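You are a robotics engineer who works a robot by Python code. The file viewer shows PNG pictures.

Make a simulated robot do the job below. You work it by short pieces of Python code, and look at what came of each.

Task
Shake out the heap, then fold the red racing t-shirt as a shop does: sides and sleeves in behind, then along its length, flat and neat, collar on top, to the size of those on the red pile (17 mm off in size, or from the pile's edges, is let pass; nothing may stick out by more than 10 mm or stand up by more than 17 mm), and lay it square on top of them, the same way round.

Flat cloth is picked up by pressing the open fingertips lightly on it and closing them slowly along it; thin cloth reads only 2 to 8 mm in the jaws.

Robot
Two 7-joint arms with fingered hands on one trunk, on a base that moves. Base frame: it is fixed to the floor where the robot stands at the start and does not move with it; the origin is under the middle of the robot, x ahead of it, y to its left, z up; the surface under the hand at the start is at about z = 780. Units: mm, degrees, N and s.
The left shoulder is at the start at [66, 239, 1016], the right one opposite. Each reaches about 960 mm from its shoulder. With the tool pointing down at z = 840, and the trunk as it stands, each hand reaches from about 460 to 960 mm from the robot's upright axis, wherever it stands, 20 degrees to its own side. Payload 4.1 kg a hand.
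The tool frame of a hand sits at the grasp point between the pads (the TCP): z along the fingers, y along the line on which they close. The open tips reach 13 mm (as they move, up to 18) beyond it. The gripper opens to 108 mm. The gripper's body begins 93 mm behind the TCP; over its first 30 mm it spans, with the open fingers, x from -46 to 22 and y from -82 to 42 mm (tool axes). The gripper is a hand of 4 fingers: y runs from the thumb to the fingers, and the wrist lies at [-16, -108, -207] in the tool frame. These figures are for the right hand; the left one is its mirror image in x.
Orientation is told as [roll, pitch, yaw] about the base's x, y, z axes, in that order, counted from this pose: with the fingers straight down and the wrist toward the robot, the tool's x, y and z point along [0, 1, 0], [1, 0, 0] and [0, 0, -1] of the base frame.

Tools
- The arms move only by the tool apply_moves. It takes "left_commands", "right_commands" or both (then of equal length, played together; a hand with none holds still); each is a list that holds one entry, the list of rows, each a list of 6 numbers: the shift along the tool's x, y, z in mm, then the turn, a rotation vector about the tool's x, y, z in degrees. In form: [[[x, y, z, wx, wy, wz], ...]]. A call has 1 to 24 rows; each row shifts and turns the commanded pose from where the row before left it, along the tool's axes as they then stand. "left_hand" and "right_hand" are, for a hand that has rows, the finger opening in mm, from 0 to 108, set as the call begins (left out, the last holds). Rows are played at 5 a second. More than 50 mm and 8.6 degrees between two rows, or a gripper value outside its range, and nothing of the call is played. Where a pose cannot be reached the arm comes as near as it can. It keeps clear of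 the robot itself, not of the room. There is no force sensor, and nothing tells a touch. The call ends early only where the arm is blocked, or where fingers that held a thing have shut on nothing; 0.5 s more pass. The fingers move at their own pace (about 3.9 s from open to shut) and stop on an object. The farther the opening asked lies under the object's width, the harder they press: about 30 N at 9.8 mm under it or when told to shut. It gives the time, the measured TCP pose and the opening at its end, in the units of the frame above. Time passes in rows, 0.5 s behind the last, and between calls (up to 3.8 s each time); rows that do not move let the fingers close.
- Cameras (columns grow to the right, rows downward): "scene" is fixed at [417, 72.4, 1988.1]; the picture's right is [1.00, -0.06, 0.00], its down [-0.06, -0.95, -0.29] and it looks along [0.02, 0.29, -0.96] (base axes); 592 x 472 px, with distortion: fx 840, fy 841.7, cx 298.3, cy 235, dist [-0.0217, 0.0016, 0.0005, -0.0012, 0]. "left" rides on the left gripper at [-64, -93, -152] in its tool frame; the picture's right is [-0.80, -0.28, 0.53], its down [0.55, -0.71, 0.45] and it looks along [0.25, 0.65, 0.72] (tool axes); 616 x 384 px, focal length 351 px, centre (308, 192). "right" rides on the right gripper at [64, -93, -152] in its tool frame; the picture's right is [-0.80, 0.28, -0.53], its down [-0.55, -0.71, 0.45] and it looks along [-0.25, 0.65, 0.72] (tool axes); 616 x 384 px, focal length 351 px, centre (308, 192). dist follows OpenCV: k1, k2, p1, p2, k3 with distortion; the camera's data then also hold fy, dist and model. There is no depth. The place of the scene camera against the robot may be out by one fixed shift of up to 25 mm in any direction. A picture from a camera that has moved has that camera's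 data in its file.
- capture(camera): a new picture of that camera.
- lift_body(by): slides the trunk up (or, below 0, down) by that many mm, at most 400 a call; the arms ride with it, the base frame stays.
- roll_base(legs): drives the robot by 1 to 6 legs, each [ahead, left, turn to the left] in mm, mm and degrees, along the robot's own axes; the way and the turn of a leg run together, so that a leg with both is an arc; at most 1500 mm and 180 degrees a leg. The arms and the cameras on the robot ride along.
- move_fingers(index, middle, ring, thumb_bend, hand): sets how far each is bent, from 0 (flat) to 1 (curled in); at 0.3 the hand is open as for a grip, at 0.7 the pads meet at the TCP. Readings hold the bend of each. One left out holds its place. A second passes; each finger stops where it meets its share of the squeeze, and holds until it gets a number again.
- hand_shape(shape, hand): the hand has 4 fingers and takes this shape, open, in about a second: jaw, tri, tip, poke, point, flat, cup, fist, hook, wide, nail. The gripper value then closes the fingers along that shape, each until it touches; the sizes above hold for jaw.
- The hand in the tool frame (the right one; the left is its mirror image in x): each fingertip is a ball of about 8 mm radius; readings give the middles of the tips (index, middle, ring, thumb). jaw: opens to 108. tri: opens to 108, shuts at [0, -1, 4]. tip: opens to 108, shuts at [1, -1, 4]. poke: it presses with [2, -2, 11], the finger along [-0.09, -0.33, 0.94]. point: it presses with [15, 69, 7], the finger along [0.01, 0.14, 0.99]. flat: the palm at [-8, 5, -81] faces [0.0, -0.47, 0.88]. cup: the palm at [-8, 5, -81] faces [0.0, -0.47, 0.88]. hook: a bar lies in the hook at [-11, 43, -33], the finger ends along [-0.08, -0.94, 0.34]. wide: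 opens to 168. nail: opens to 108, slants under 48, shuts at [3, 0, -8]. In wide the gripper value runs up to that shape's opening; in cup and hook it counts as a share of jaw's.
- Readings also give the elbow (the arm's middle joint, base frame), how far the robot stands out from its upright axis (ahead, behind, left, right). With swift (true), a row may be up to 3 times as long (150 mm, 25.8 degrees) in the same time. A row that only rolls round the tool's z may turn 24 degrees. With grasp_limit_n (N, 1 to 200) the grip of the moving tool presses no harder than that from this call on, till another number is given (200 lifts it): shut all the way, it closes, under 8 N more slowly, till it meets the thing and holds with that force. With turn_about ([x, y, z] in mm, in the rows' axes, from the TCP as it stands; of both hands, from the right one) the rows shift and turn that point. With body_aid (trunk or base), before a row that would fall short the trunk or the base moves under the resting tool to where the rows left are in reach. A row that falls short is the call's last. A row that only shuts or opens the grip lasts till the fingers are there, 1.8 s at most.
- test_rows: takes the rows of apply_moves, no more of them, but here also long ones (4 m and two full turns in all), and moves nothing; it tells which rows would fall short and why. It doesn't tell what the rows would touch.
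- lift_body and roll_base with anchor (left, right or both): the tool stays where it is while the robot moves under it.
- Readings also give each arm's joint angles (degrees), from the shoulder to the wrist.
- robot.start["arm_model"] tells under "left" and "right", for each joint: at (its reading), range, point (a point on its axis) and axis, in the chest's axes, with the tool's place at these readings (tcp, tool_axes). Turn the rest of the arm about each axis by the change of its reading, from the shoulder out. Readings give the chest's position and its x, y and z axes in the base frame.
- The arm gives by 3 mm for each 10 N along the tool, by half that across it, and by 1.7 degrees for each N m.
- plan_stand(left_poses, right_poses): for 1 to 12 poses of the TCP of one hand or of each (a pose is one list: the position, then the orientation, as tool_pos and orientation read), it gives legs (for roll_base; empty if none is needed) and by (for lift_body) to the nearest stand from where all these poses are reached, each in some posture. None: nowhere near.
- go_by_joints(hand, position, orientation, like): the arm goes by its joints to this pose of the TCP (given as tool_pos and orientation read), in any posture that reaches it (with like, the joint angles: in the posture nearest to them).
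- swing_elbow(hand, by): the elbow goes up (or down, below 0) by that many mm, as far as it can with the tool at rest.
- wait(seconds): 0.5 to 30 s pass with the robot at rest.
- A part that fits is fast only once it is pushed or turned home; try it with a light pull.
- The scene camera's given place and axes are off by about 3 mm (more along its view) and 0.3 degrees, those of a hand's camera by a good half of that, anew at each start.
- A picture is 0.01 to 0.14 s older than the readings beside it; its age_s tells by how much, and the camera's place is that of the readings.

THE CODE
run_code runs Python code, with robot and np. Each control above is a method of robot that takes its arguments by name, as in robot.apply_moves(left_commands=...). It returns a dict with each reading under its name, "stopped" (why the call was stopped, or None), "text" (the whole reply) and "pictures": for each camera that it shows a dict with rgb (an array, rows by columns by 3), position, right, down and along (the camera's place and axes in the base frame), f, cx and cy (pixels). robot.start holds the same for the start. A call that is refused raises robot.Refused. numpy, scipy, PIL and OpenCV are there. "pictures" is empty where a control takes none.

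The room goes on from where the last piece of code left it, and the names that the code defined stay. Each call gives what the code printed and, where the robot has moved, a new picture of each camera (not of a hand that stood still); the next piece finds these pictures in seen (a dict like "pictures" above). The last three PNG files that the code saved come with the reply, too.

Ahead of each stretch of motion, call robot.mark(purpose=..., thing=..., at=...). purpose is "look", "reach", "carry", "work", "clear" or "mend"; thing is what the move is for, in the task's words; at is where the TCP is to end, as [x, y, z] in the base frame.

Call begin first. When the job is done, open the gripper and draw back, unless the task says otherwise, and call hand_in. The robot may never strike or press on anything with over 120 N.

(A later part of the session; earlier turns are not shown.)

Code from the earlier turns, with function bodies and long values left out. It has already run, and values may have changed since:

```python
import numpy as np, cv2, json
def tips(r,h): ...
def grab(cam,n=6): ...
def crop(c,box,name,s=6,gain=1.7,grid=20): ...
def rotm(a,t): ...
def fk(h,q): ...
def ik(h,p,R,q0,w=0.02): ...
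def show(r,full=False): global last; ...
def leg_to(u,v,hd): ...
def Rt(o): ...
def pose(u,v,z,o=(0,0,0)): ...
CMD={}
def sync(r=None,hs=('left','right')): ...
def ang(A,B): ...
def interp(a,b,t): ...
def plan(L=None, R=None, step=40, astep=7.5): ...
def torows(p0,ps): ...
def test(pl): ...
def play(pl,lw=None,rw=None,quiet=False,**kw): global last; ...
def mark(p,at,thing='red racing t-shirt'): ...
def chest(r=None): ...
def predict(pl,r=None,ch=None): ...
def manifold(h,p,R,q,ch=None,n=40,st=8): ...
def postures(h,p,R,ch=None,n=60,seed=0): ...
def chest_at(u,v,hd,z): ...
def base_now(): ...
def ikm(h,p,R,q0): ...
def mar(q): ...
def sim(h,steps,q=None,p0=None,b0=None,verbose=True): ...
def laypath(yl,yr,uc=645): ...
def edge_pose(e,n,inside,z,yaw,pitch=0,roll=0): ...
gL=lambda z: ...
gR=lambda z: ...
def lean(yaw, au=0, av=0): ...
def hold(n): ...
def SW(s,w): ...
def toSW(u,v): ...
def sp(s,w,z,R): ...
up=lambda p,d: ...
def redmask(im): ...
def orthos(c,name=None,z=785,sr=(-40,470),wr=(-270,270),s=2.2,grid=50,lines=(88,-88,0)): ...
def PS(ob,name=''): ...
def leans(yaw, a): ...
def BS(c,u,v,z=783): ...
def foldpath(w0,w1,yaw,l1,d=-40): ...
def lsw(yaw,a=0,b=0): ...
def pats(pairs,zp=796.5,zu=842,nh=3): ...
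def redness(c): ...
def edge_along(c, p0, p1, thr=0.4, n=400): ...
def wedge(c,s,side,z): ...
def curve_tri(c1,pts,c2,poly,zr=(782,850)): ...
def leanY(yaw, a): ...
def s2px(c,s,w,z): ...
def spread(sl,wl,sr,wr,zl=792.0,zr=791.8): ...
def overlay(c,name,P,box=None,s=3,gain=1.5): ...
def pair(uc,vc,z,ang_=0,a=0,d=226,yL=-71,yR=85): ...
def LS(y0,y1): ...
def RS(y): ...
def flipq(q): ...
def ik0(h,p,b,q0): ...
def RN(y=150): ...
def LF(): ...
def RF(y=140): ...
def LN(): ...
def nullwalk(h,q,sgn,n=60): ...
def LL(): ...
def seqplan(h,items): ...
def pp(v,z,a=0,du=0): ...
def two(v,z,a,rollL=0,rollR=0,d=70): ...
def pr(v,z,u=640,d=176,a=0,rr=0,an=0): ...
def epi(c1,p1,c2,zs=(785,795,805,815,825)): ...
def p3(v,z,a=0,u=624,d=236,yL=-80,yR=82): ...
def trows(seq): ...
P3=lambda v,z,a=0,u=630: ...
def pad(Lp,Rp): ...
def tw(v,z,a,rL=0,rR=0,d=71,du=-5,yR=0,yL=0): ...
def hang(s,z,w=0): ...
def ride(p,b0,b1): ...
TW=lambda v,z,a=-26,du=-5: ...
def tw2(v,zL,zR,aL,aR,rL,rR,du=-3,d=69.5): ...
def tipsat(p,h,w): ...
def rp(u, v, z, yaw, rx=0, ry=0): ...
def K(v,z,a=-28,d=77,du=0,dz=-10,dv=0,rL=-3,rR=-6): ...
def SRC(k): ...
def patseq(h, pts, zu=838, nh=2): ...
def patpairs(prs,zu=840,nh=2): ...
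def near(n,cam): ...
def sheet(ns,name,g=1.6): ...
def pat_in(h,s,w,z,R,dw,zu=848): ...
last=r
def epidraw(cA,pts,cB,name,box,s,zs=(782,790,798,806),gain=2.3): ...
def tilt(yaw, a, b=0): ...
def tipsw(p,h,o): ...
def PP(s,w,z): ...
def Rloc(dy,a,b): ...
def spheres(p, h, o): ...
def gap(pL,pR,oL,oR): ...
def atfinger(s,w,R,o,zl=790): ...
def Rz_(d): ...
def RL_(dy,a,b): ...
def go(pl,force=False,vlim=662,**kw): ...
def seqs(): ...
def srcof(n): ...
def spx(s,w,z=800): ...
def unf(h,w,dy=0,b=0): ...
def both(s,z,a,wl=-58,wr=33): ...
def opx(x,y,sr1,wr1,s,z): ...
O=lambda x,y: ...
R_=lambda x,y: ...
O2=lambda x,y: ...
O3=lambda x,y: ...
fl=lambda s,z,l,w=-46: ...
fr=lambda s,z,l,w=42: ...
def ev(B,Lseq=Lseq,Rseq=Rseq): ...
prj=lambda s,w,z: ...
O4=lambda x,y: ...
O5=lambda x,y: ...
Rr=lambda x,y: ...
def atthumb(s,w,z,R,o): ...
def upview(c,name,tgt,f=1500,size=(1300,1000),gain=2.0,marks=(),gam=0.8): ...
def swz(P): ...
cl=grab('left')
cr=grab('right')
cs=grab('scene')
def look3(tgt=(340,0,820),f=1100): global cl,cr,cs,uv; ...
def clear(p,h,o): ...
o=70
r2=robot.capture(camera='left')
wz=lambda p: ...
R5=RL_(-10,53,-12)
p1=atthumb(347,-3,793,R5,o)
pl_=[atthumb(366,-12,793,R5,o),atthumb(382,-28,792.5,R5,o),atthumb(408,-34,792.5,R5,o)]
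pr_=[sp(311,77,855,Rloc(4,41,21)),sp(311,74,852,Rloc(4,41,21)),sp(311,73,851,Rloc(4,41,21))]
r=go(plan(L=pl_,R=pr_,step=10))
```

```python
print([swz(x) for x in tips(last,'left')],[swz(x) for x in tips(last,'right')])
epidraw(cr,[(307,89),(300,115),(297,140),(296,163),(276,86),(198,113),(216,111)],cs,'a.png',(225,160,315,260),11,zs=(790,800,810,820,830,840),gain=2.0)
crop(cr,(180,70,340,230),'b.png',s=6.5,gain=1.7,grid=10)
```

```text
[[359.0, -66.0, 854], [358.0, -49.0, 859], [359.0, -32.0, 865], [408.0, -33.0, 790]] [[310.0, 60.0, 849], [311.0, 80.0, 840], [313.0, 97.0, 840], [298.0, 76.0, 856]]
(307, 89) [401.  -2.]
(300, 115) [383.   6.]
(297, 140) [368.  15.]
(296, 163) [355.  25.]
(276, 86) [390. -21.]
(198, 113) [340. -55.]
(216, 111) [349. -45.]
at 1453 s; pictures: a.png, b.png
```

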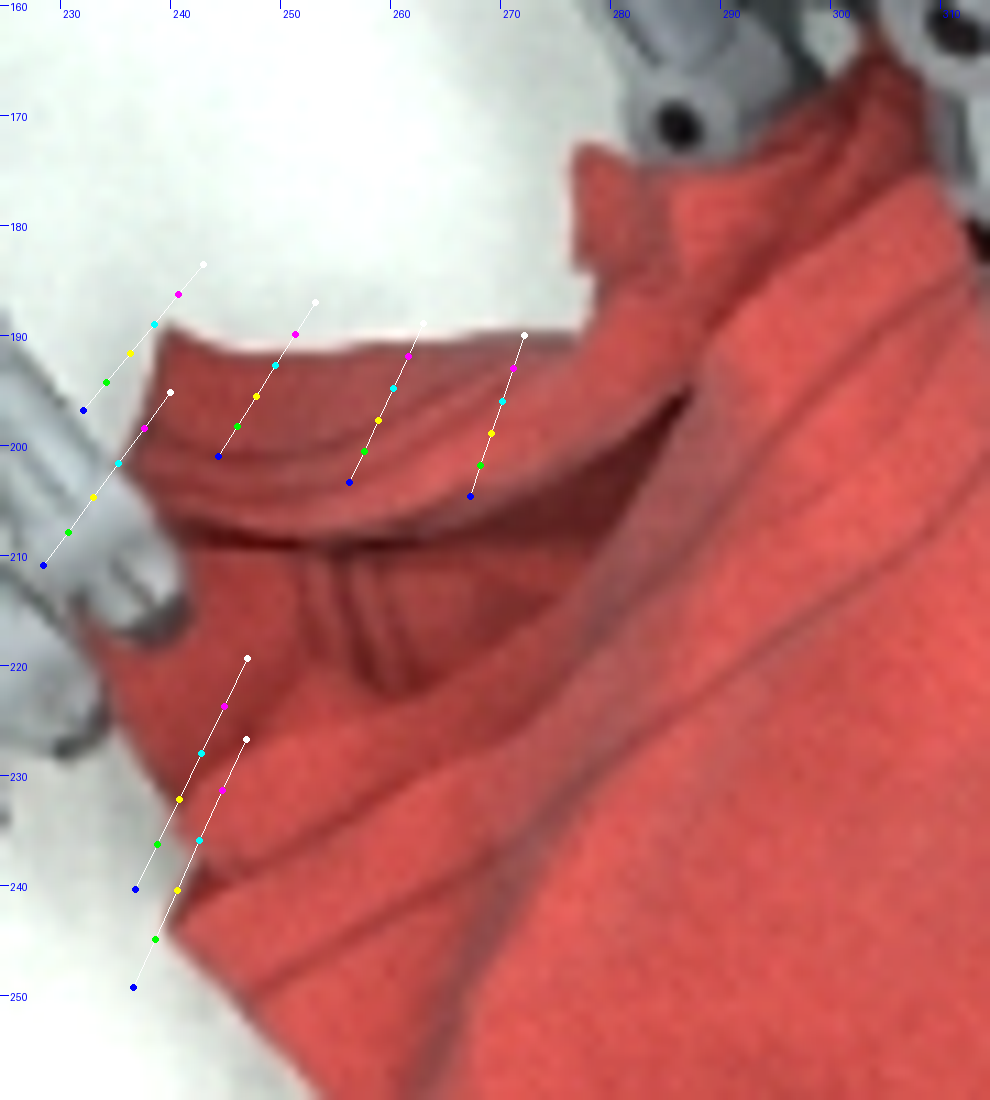

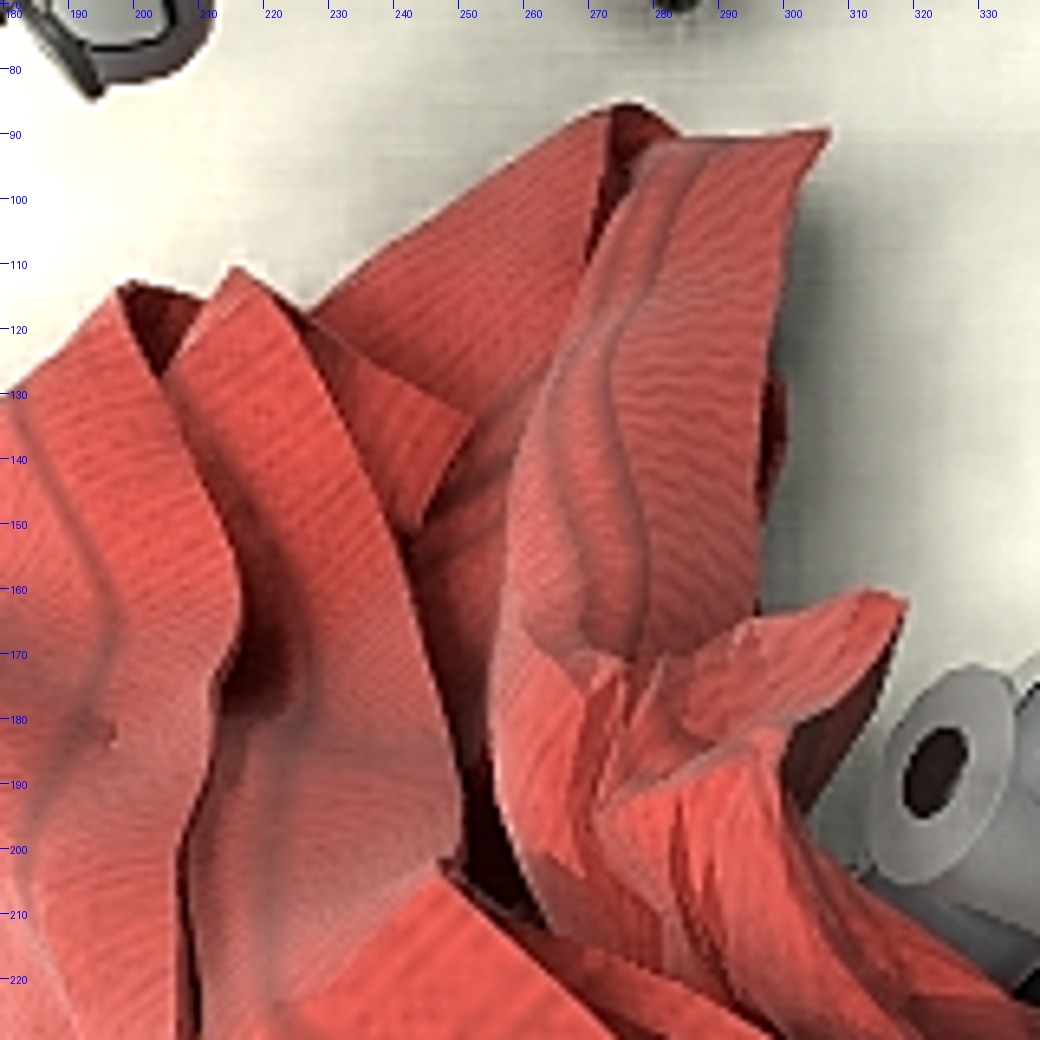

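```python
cloth=np.array([PP(*x) for x in [(395,5,820),(379,15,825),(365,24,832),(353,34,840),(368,15,806),(345,25,815),(325,40,832),(335,0,838),(330,20,856),(325,40,866),(300,20,848),(300,45,858),(275,30,835),(368,58,878)]])
def cgap(p,o):
    A,ra=spheres(p,'left',o);D=np.linalg.norm(A[:,None]-cloth[None],axis=2)-ra[:,None];i,j=np.unravel_index(D.argmin(),D.shape);return round(float(D.min())),int(i),int(j)
res=[]
for o_ in (90,104):
 for dy in (-20,-12,-4,4):
  for a in (52,55):
   for b in (-30,-22,-14):
    for w_ in (40,46,52):
     R=RL_(dy,a,b);ps=[atthumb(s_,w_,791,R,o_) for s_ in (395,360,340,322)]
     if wz(ps[0])<862: continue
     g=min(gap(p,CMD['right'],o_,0)[0] for p in ps);c=min(cgap(p,o_) for p in ps)
     res.append((min(g,c[0]+6),g,c,o_,dy,a,b,w_,wz(ps[0])))
res.sort(reverse=True)
for x in res[:15]:print(x)
```

```text
(7, 9, (1, 25, 0), 90, -4, 52, -30, 52, 864)
(6, 9, (0, 24, 1), 90, -12, 52, -30, 40, 864)
(6, 6, (6, 24, 1), 90, -12, 52, -30, 46, 864)
(5, 5, (1, 24, 1), 104, -12, 52, -30, 46, 869)
(5, 5, (0, 24, 1), 90, -4, 52, -22, 46, 870)
(5, 5, (-1, 24, 1), 104, -4, 55, -22, 46, 865)
(4, 13, (-2, 24, 1), 90, -4, 52, -30, 46, 864)
(4, 8, (-2, 24, 1), 104, -4, 52, -30, 52, 869)
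(3, 8, (-3, 24, 1), 90, 4, 52, -22, 52, 870)
(3, 6, (-3, 24, 1), 90, 4, 55, -14, 46, 863)
(3, 3, (0, 24, 1), 90, -4, 55, -14, 40, 863)
(3, 3, (-3, 24, 1), 104, -4, 52, -22, 46, 874)
(2, 9, (-4, 24, 1), 104, -12, 52, -30, 40, 869)
(2, 8, (-4, 24, 1), 104, 4, 55, -22, 52, 865)
(2, 2, (9, 14, 8), 90, -12, 52, -30, 52, 864)
at 1453 s; pictures: none, as the robot has not moved
```

```python
R=RL_(-10,52,-28);o_=92
ps=[atthumb(s_,45,791,R,o_) for s_ in (415,395,375,355,335,322)]
print([wz(ps[0])],[cgap(p,o_) for p in ps],tipsw(ps[-1],'left',o_))
for dy,a,b in [(4,41,21),(4,41,30),(-4,41,30),(-4,41,21),(4,35,30),(0,36,33)]:
    pr=sp(311,74,852,Rloc(dy,a,b))
    print(dy,a,b,[gap(p,pr,o_,0) for p in ps],tipsw(pr,'right',0)[0]);sim('right',[(pr,None)])
print(clear(ps[0],'left',o_))
sim('left',[(p,None) for p in ps]);
```

```text
[867] [(21, 14, 8), (11, 14, 8), (17, 7, 8), (14, 22, 4), (8, 23, 4), (3, 24, 1)] [[264.0, -15.0, 858.8], [261.0, 2.0, 868.3], [263.0, 17.0, 878.8], [322.0, 45.0, 791.0]]
4 41 21 [(30, 14, 2), (32, 14, 1), (34, 14, 0), (28, 28, 5), (16, 26, 4), (6, 26, 4)] [314.0, 62.0, 847.5]
  r [597. 274. 852.] q [  95.   12. -119.   46.  -41.   79.  130.] el [ 593.   65. 1189.] vmax 65 marg 28 err 0.0
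4 41 30 [(30, 14, 2), (31, 14, 1), (32, 14, 0), (34, 28, 5), (18, 26, 4), (9, 26, 4)] [314.0, 62.0, 849.3]
  r [597. 274. 852.] q [  90.    6. -119.   31.  -36.   92.  123.] el [ 576.   82. 1147.] vmax 82 marg 23 err 0.0
-4 41 30 [(36, 14, 2), (34, 14, 1), (33, 14, 0), (37, 14, 0), (24, 26, 4), (14, 26, 3)] [315.0, 62.0, 849.3]
  r [597. 274. 852.] q [  89.    9. -118.   34.  -34.   90.  129.] el [ 587.   70. 1148.] vmax 70 marg 25 err 0.0
-4 41 21 [(35, 14, 2), (35, 14, 1), (34, 14, 0), (37, 26, 4), (21, 26, 4), (13, 26, 4)] [315.0, 63.0, 847.5]
  r [597. 274. 852.] q [  94.   13. -118.   47.  -39.   78.  136.] el [ 600.   56. 1189.] vmax 56 marg 29 err 0.0
4 35 30 [(31, 14, 2), (31, 14, 1), (32, 14, 0), (37, 14, 0), (24, 26, 3), (13, 26, 3)] [314.0, 62.0, 849.7]
  r [597. 274. 852.] q [  90.   11. -116.   38.  -35.   87.  124.] el [ 595.   60. 1155.] vmax 60 marg 28 err 0.0
0 36 33 [(34, 14, 2), (33, 14, 1), (32, 14, 0), (37, 14, 0), (25, 26, 3), (15, 26, 3)] [315.0, 62.0, 850.2]
  r [597. 274. 852.] q [  88.    9. -117.   32.  -32.   91.  125.] el [ 590.   64. 1140.] vmax 64 marg 24 err 0.0
{22: 4, 23: 12, 24: 21, 25: 35, 26: 54, 31: 51, 32: 31, 33: 6}
  l [515. 325. 827.] q [ 52.  54. -93.  83.   7.  66.  15.] el [ 169.  585. 1047.] vmax 592 marg 49 err 0.0
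  l [523. 306. 827.] q [ 52.  53. -93.  84.   7.  63.  15.] el [ 176.  581. 1042.] vmax 581 marg 52 err 0.0
  l [530. 288. 827.] q [ 52.  51. -93.  86.   8.  61.  15.] el [ 184.  577. 1038.] vmax 577 marg 54 err 0.0
  l [537. 269. 827.] q [ 52.  50. -92.  86.   8.  58.  16.] el [ 192.  572. 1033.] vmax 572 marg 55 err 0.0
  l [544. 250. 827.] q [ 52.  48. -92.  87.   8.  56.  16.] el [ 200.  566. 1028.] vmax 566 marg 55 err 0.0
  l [549. 238. 827.] q [ 53.  47. -92.  88.   8.  54.  16.] el [ 206.  562. 1024.] vmax 562 marg 55 err 0.0
at 1453 s; pictures: none, as the robot has not moved
```

```python
o=92;R6=RL_(-10,51,-24)
Rr=Rloc(-3,38,24)
pl_=[atthumb(420,-12,797,RL_(-10,52,-16),o),atthumb(420,22,794,RL_(-10,51,-21),o),atthumb(400,44,791.5,R6,o),atthumb(370,44,791.3,R6,o),atthumb(345,44,791.3,R6,o)]
pe=sp(311,74,853,Rr)
pr_=[interp(CMD['right'],pe,t) for t in (.3,.7,1,1,1)]
print([gap(a,b,o,0) for a,b in zip(pl_,pr_)],[cgap(p,o) for p in pl_],[wz(p) for p in pl_],[clear(p,'left',o)[33] for p in pl_])
mark('reach',pl_[-1])
r=go(plan(L=pl_,R=pr_,step=[9,18,15,15,13]),lw=o)
look3((345,20,815),f=1200)
```

```text
[(70, 14, 2), (45, 14, 2), (29, 14, 1), (30, 14, 0), (28, 26, 4)] [(33, 21, 0), (27, 14, 8), (10, 7, 8), (16, 7, 10), (12, 22, 4)] [879, 877, 873, 873, 873] [32, 24, 16, 16, 16]
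t=1456.0 stopped=None
 left: uvz=[541.9 259.6 827. ] rpy_t=[  36.2  -46.1 -103.4] w=92.5 q=[53.3, 49.6, -92.6, 88.9, 7.6, 54.5, 19.4] el=[ 197.  574. 1036.]
 right: uvz=[596.9 274.8 852.8] rpy_t=[ 29.7  34.3 126.1] w=0.0 q=[93.4, 15.4, -116.6, 49.0, -37.5, 77.5, 134.4] el=[ 610.   46. 1188.]
 base uv=[102. -11.] hd=28.2 chest z=1169.8
 err {'left': [-1.1, 0.2, -1.7], 'right': [-0.4, 0.5, -0.2]}
{190: (-62, 55), 220: (-64, 105), 250: (-62, 101), 280: (-59, 101), 310: (-52, 114), 340: (-43, 107), 370: (-31, 77)}
[[283.0, -11.0, 860], [282.0, 5.0, 867], [284.0, 21.0, 877], [344.0, 44.0, 790]]
at 1456 s; pictures: scene, right, left, a.png, b.png, c.png
```

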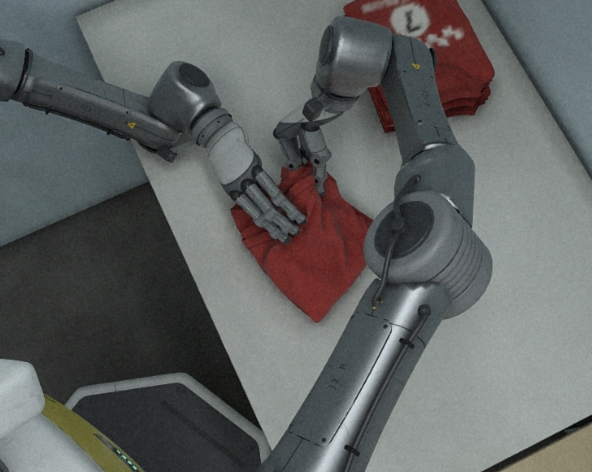

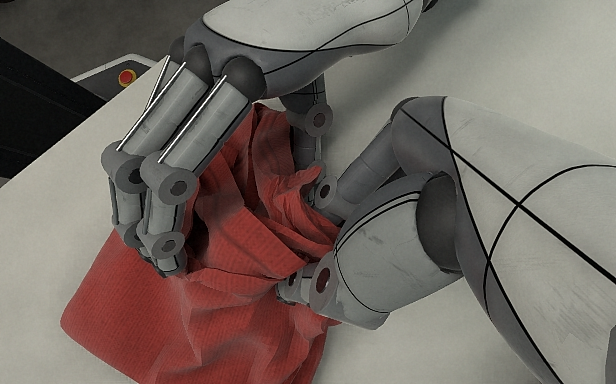

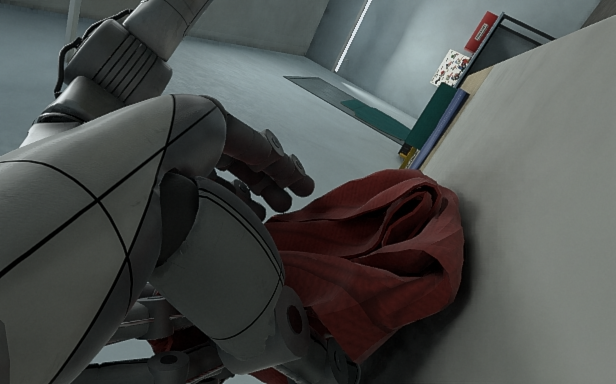

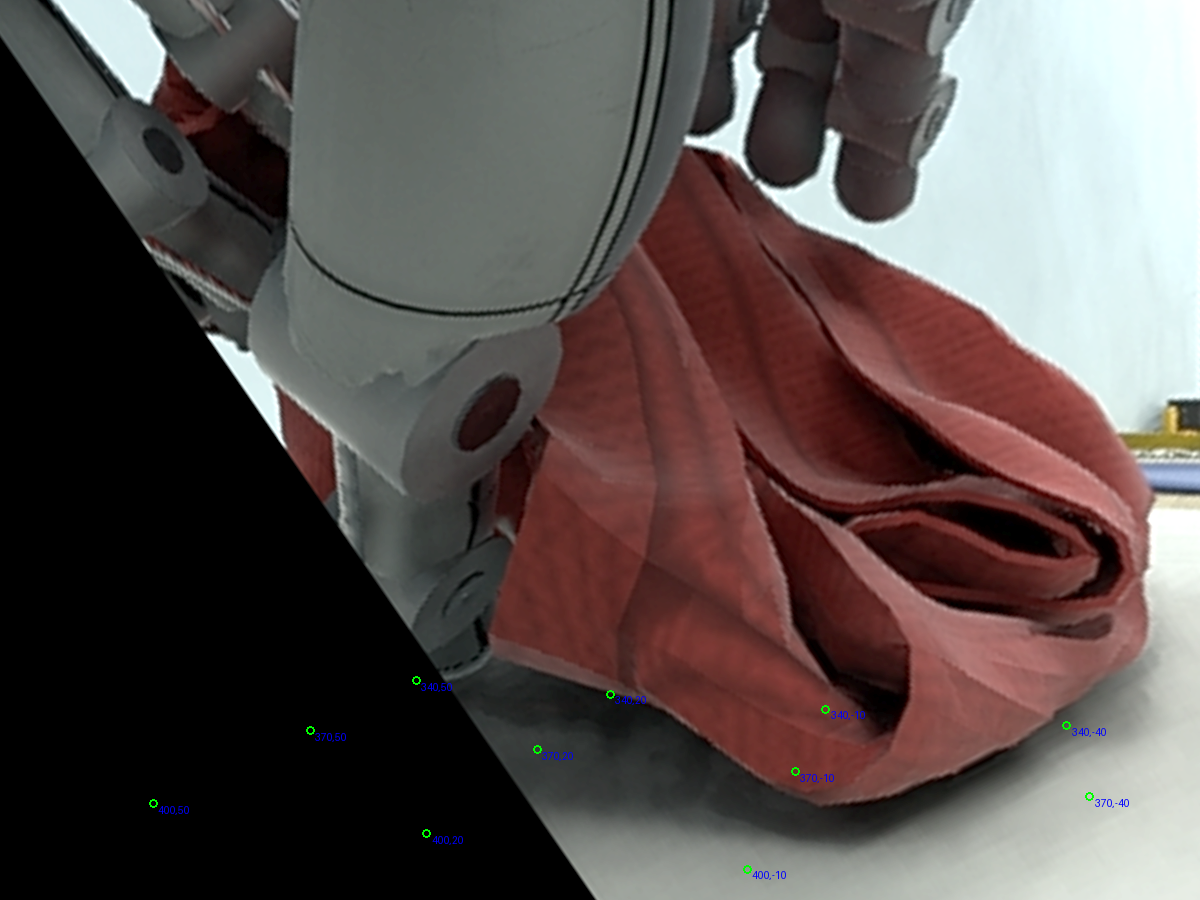

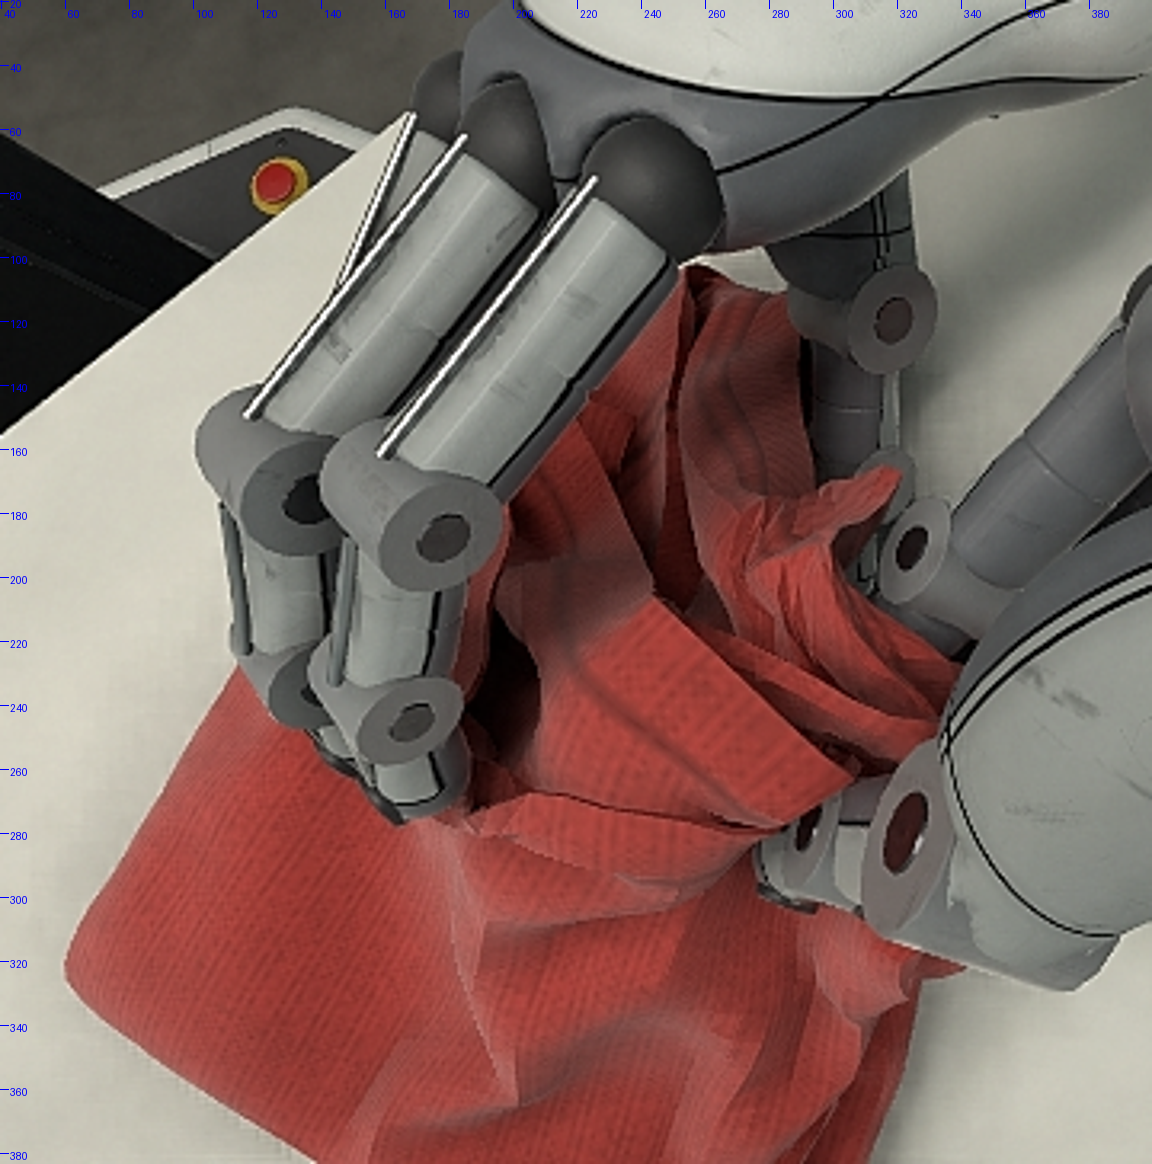

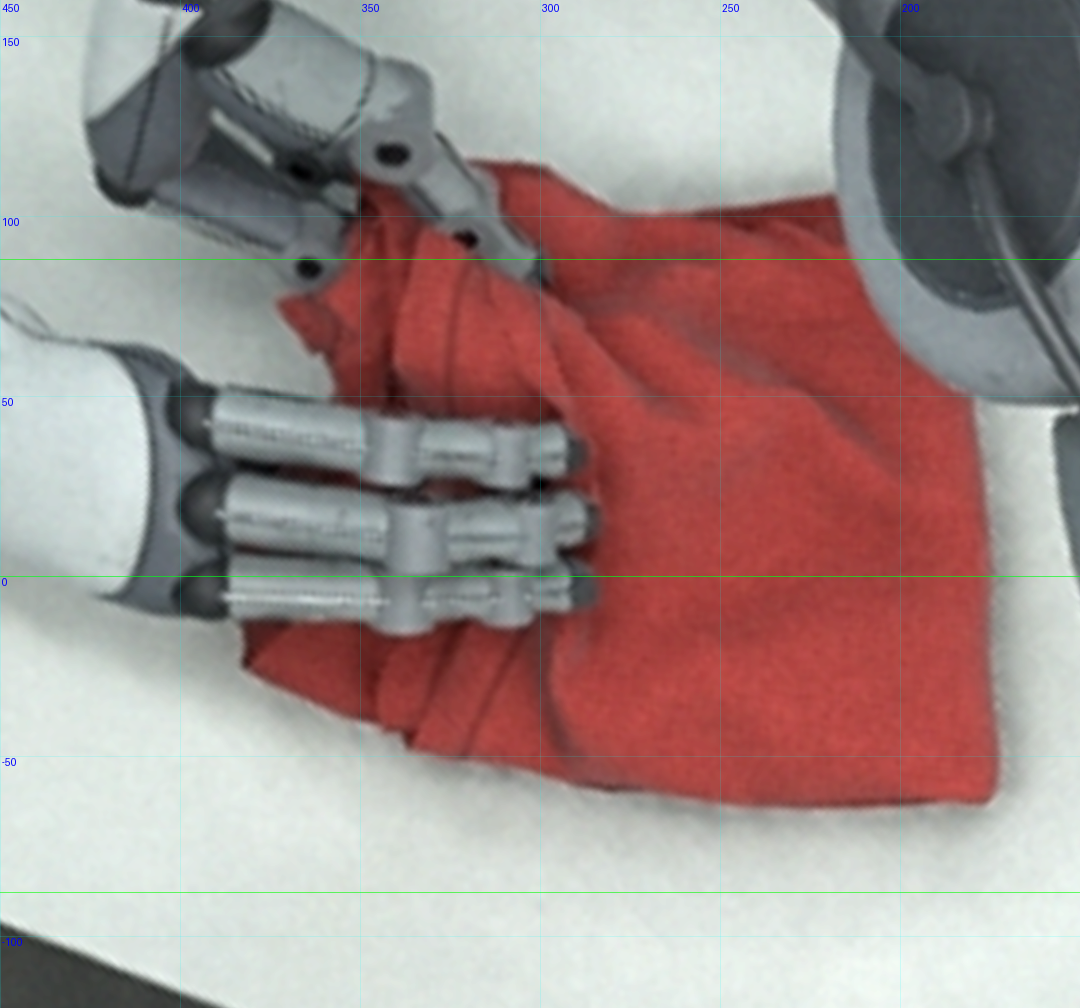

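```python
o=106;R7=RL_(-10,55,-22)
a0=CMD['left'];p1=atthumb(340,43,792,R7,o)
pl_=[p1,atthumb(328,41,791.5,R7,o),atthumb(327,15,791.5,R7,o)]
print([gap(a,CMD['right'],o,0) for a in pl_],[wz(p) for p in pl_],[clear(p,'left',o)[33] for p in pl_],tipsw(pl_[1],'left',o))
mark('reach',pl_[-1])
r=go(plan(L=pl_,step=[8,7,7]),lw=o)
look3((335,0,815),f=1000)
```

```text
[(25, 26, 4), (17, 26, 3), (35, 26, 3)] [866, 866, 866] [15, 15, 15] [[267.0, -18.0, 877.1], [264.0, -1.0, 885.0], [265.0, 15.0, 893.8], [328.0, 41.0, 791.5]]
t=1458.2 stopped=None
 left: uvz=[518.6 231.2 834.4] rpy_t=[  35.9  -50.2 -104.5] w=104.0 q=[51.5, 49.8, -92.7, 93.7, 8.8, 53.5, 18.5] el=[ 189.  573. 1029.]
 right: uvz=[596.9 274.7 852.9] rpy_t=[ 29.7  34.3 126.1] w=0.0 q=[93.3, 15.4, -116.6, 48.9, -37.6, 77.4, 134.3] el=[ 610.   47. 1189.]
 base uv=[102. -11.] hd=28.2 chest z=1170.9
 err {'left': [-1.2, 0.2, -1.9]}
{190: (-63, 54), 220: (-64, 105), 250: (-64, 101), 280: (-60, 101), 310: (-58, 114), 340: (-48, 107), 370: (73, 74)}
[[265.0, -44.0, 876], [264.0, -29.0, 883], [265.0, -13.0, 892], [329.0, 15.0, 789]]
at 1458 s; pictures: scene, left, a.png, b.png, c.png
```

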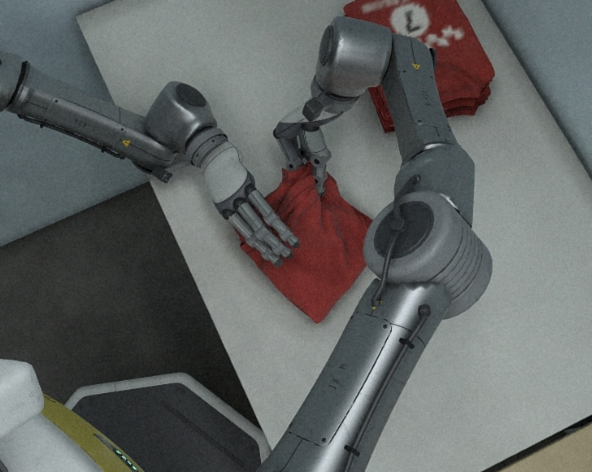

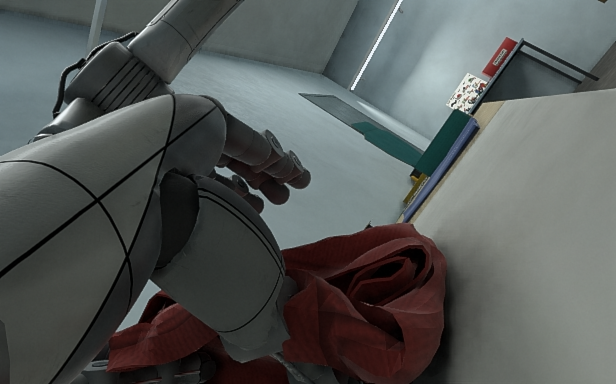

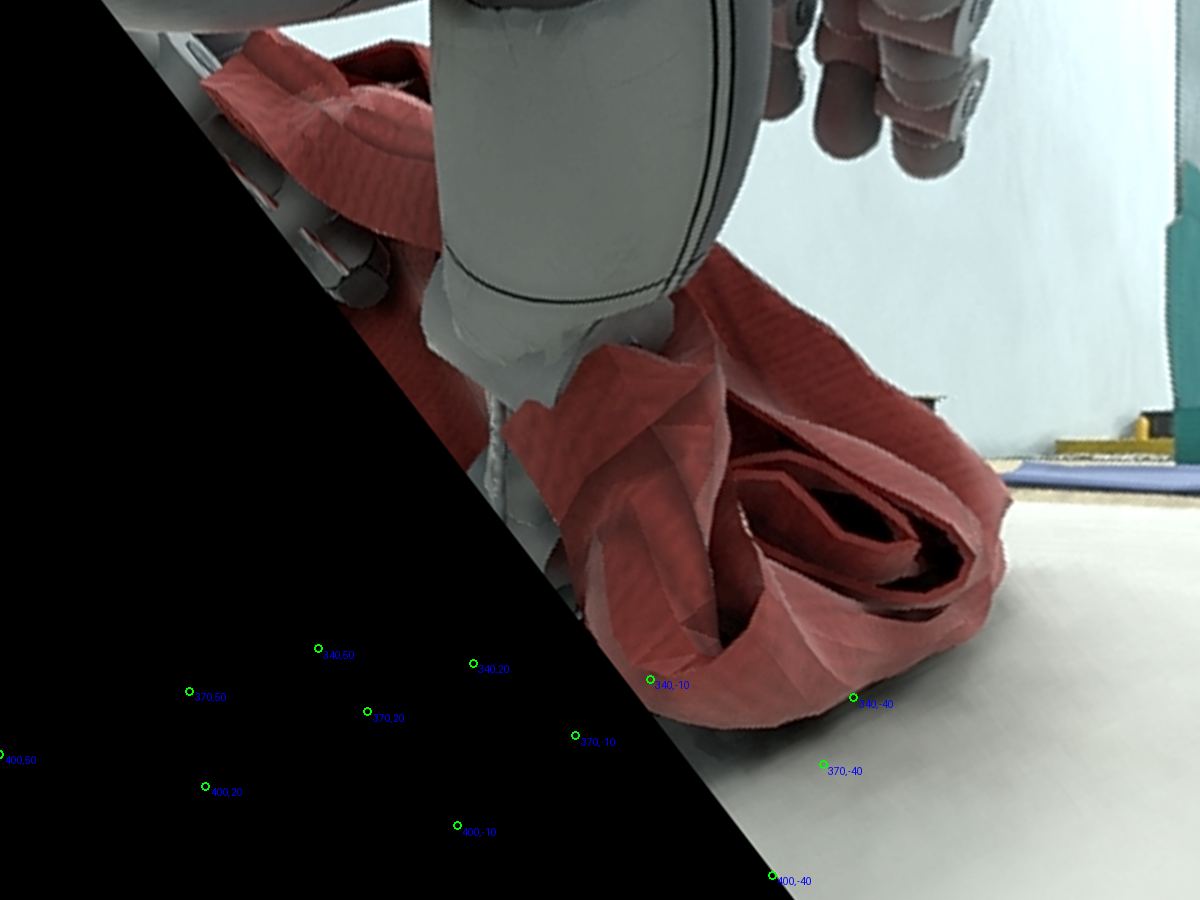

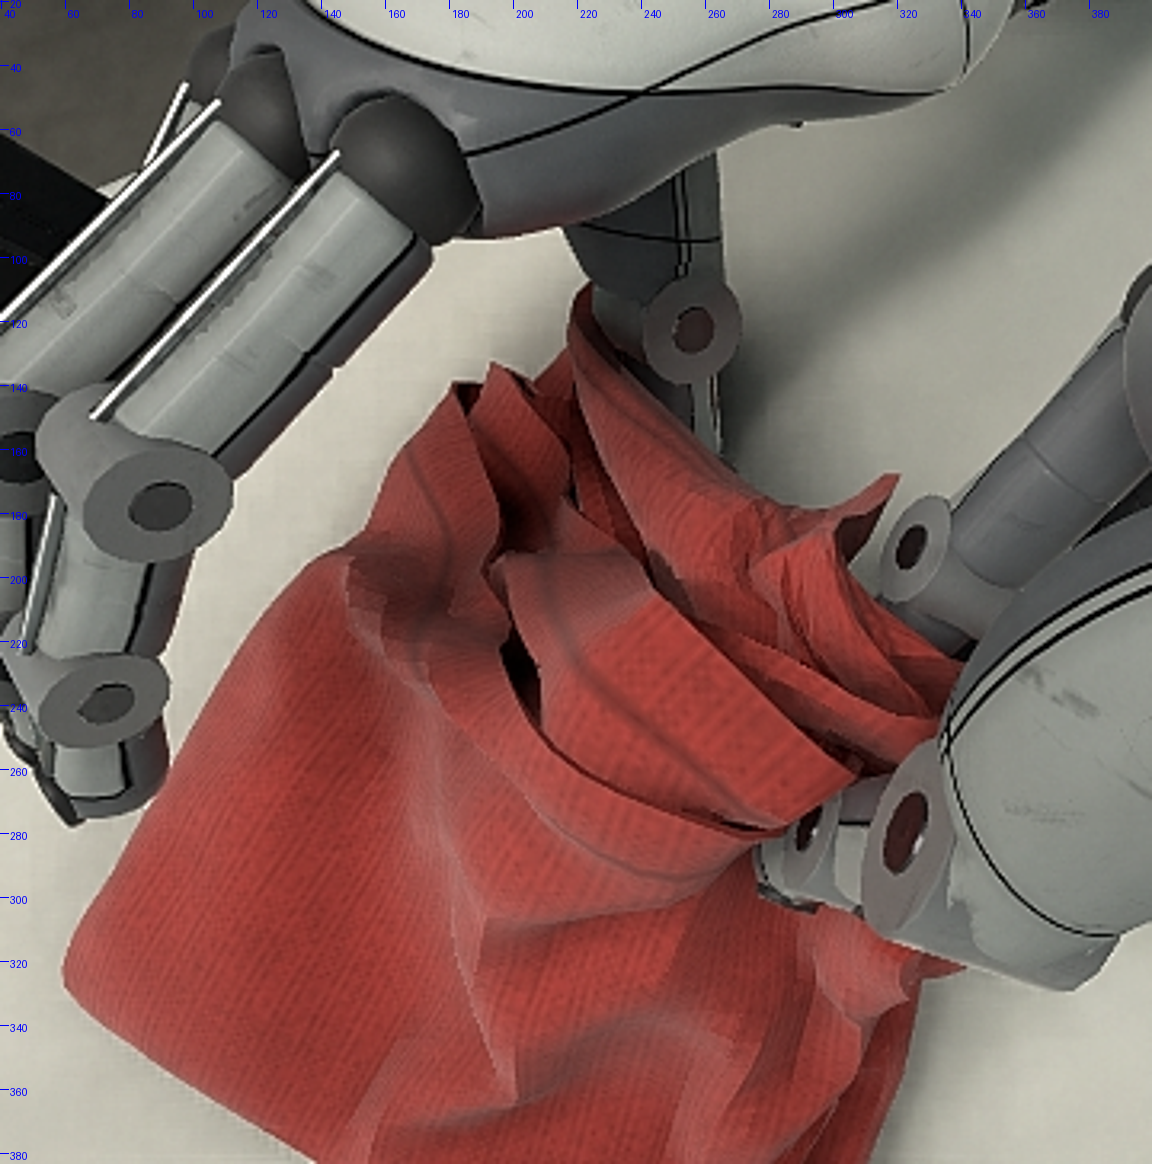

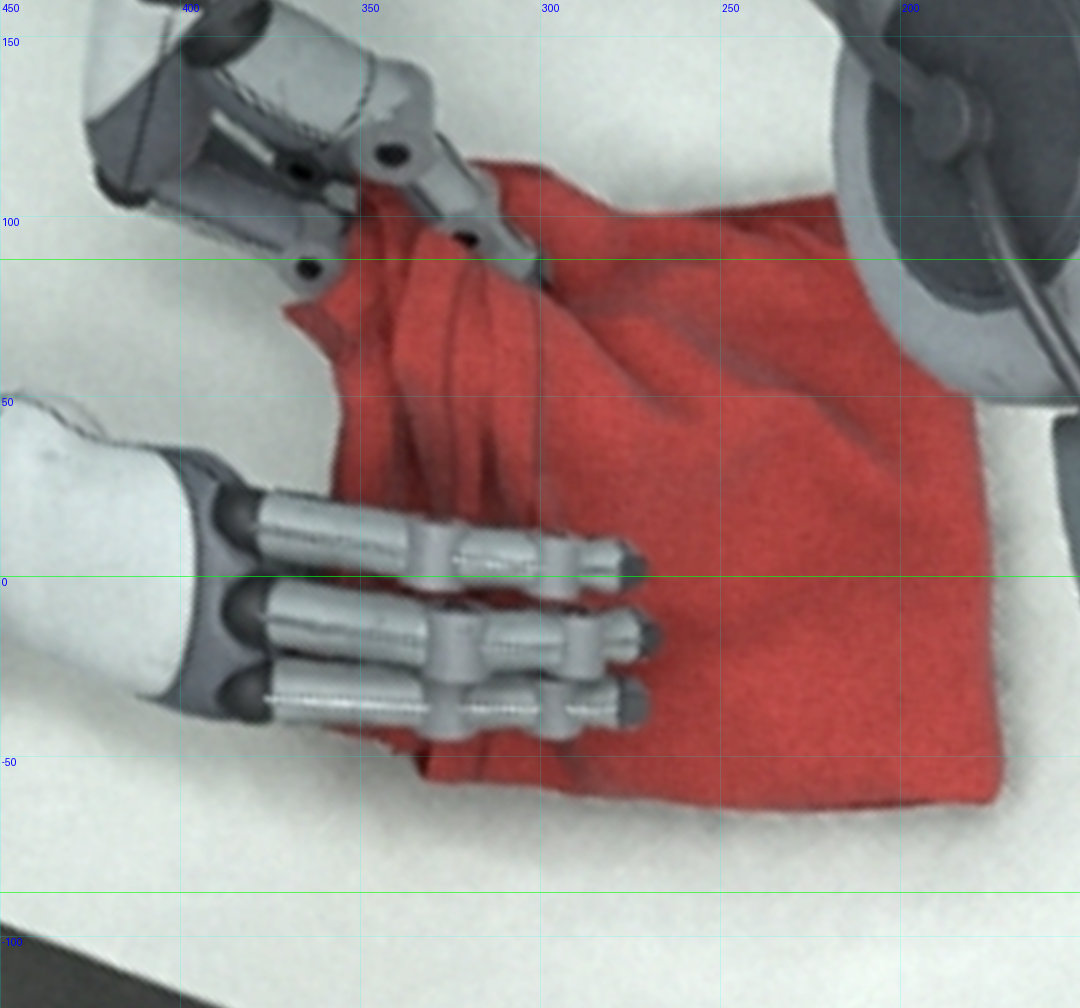

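```python
pl_=[atthumb(326,-4,791.8,RL_(-2,54,-17),o),atthumb(324,-22,792,RL_(5,53,-12),o)]
print([gap(a,CMD['right'],o,0) for a in pl_],[wz(p) for p in pl_],[clear(p,'left',o)[33] for p in pl_],tipsw(pl_[1],'left',o))
for p in [CMD['left']]+pl_:
    A,ra=spheres(p,'left',o);print([swz(a) for a in A[21:25]])
sim('left',[(p,None) for p in pl_])
mark('reach',pl_[-1])
r=go(plan(L=pl_,step=7,astep=3))
look3((335,-10,815),f=1000)
```

```text
[(55, 26, 3), (73, 26, 3)] [872, 877] [25, 36] [[247.0, -47.0, 882.1], [249.0, -28.0, 886.8], [255.0, -12.0, 892.9], [324.0, -22.0, 792.0]]
[[328.0, 10.0, 787], [348.0, 8.0, 799], [368.0, 7.0, 810], [389.0, 6.0, 822]]
[[326.0, -10.0, 788], [346.0, -13.0, 800], [365.0, -17.0, 812], [385.0, -20.0, 825]]
[[324.0, -28.0, 788], [342.0, -33.0, 801], [361.0, -37.0, 814], [380.0, -42.0, 827]]
  l [512. 221. 838.] q [ 47.  52. -89. 102.  13.  42.  19.] el [ 157.  576. 1020.] vmax 576 marg 42 err 0.0
  l [505. 213. 839.] q [ 41.  54. -84. 109.  17.  30.  18.] el [ 126.  576. 1004.] vmax 576 marg 35 err 0.0
t=1460.1 stopped=None
 left: uvz=[503.2 213.5 836.7] rpy_t=[ 20.  -51.5 -76.7] w=106.2 q=[40.6, 54.3, -83.8, 110.9, 16.3, 29.1, 17.3] el=[ 124.  579. 1004.]
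 right: uvz=[596.8 274.6 852.9] rpy_t=[ 29.7  34.3 126.1] w=0.0 q=[93.2, 15.3, -116.6, 48.8, -37.5, 77.5, 134.3] el=[ 610.   47. 1188.]
 base uv=[102. -11.] hd=28.2 chest z=1170.9
 err {'left': [-2.0, 0.1, -2.3]}
{190: (-63, 54), 220: (-65, 105), 250: (-65, 101), 280: (-63, 101), 310: (-64, 114), 340: (-64, 107), 370: (64, 71)}
[[247.0, -47.0, 880], [250.0, -31.0, 884], [255.0, -14.0, 891], [326.0, -23.0, 789]]
at 1460 s; pictures: scene, left, a.png, b.png, c.png
```

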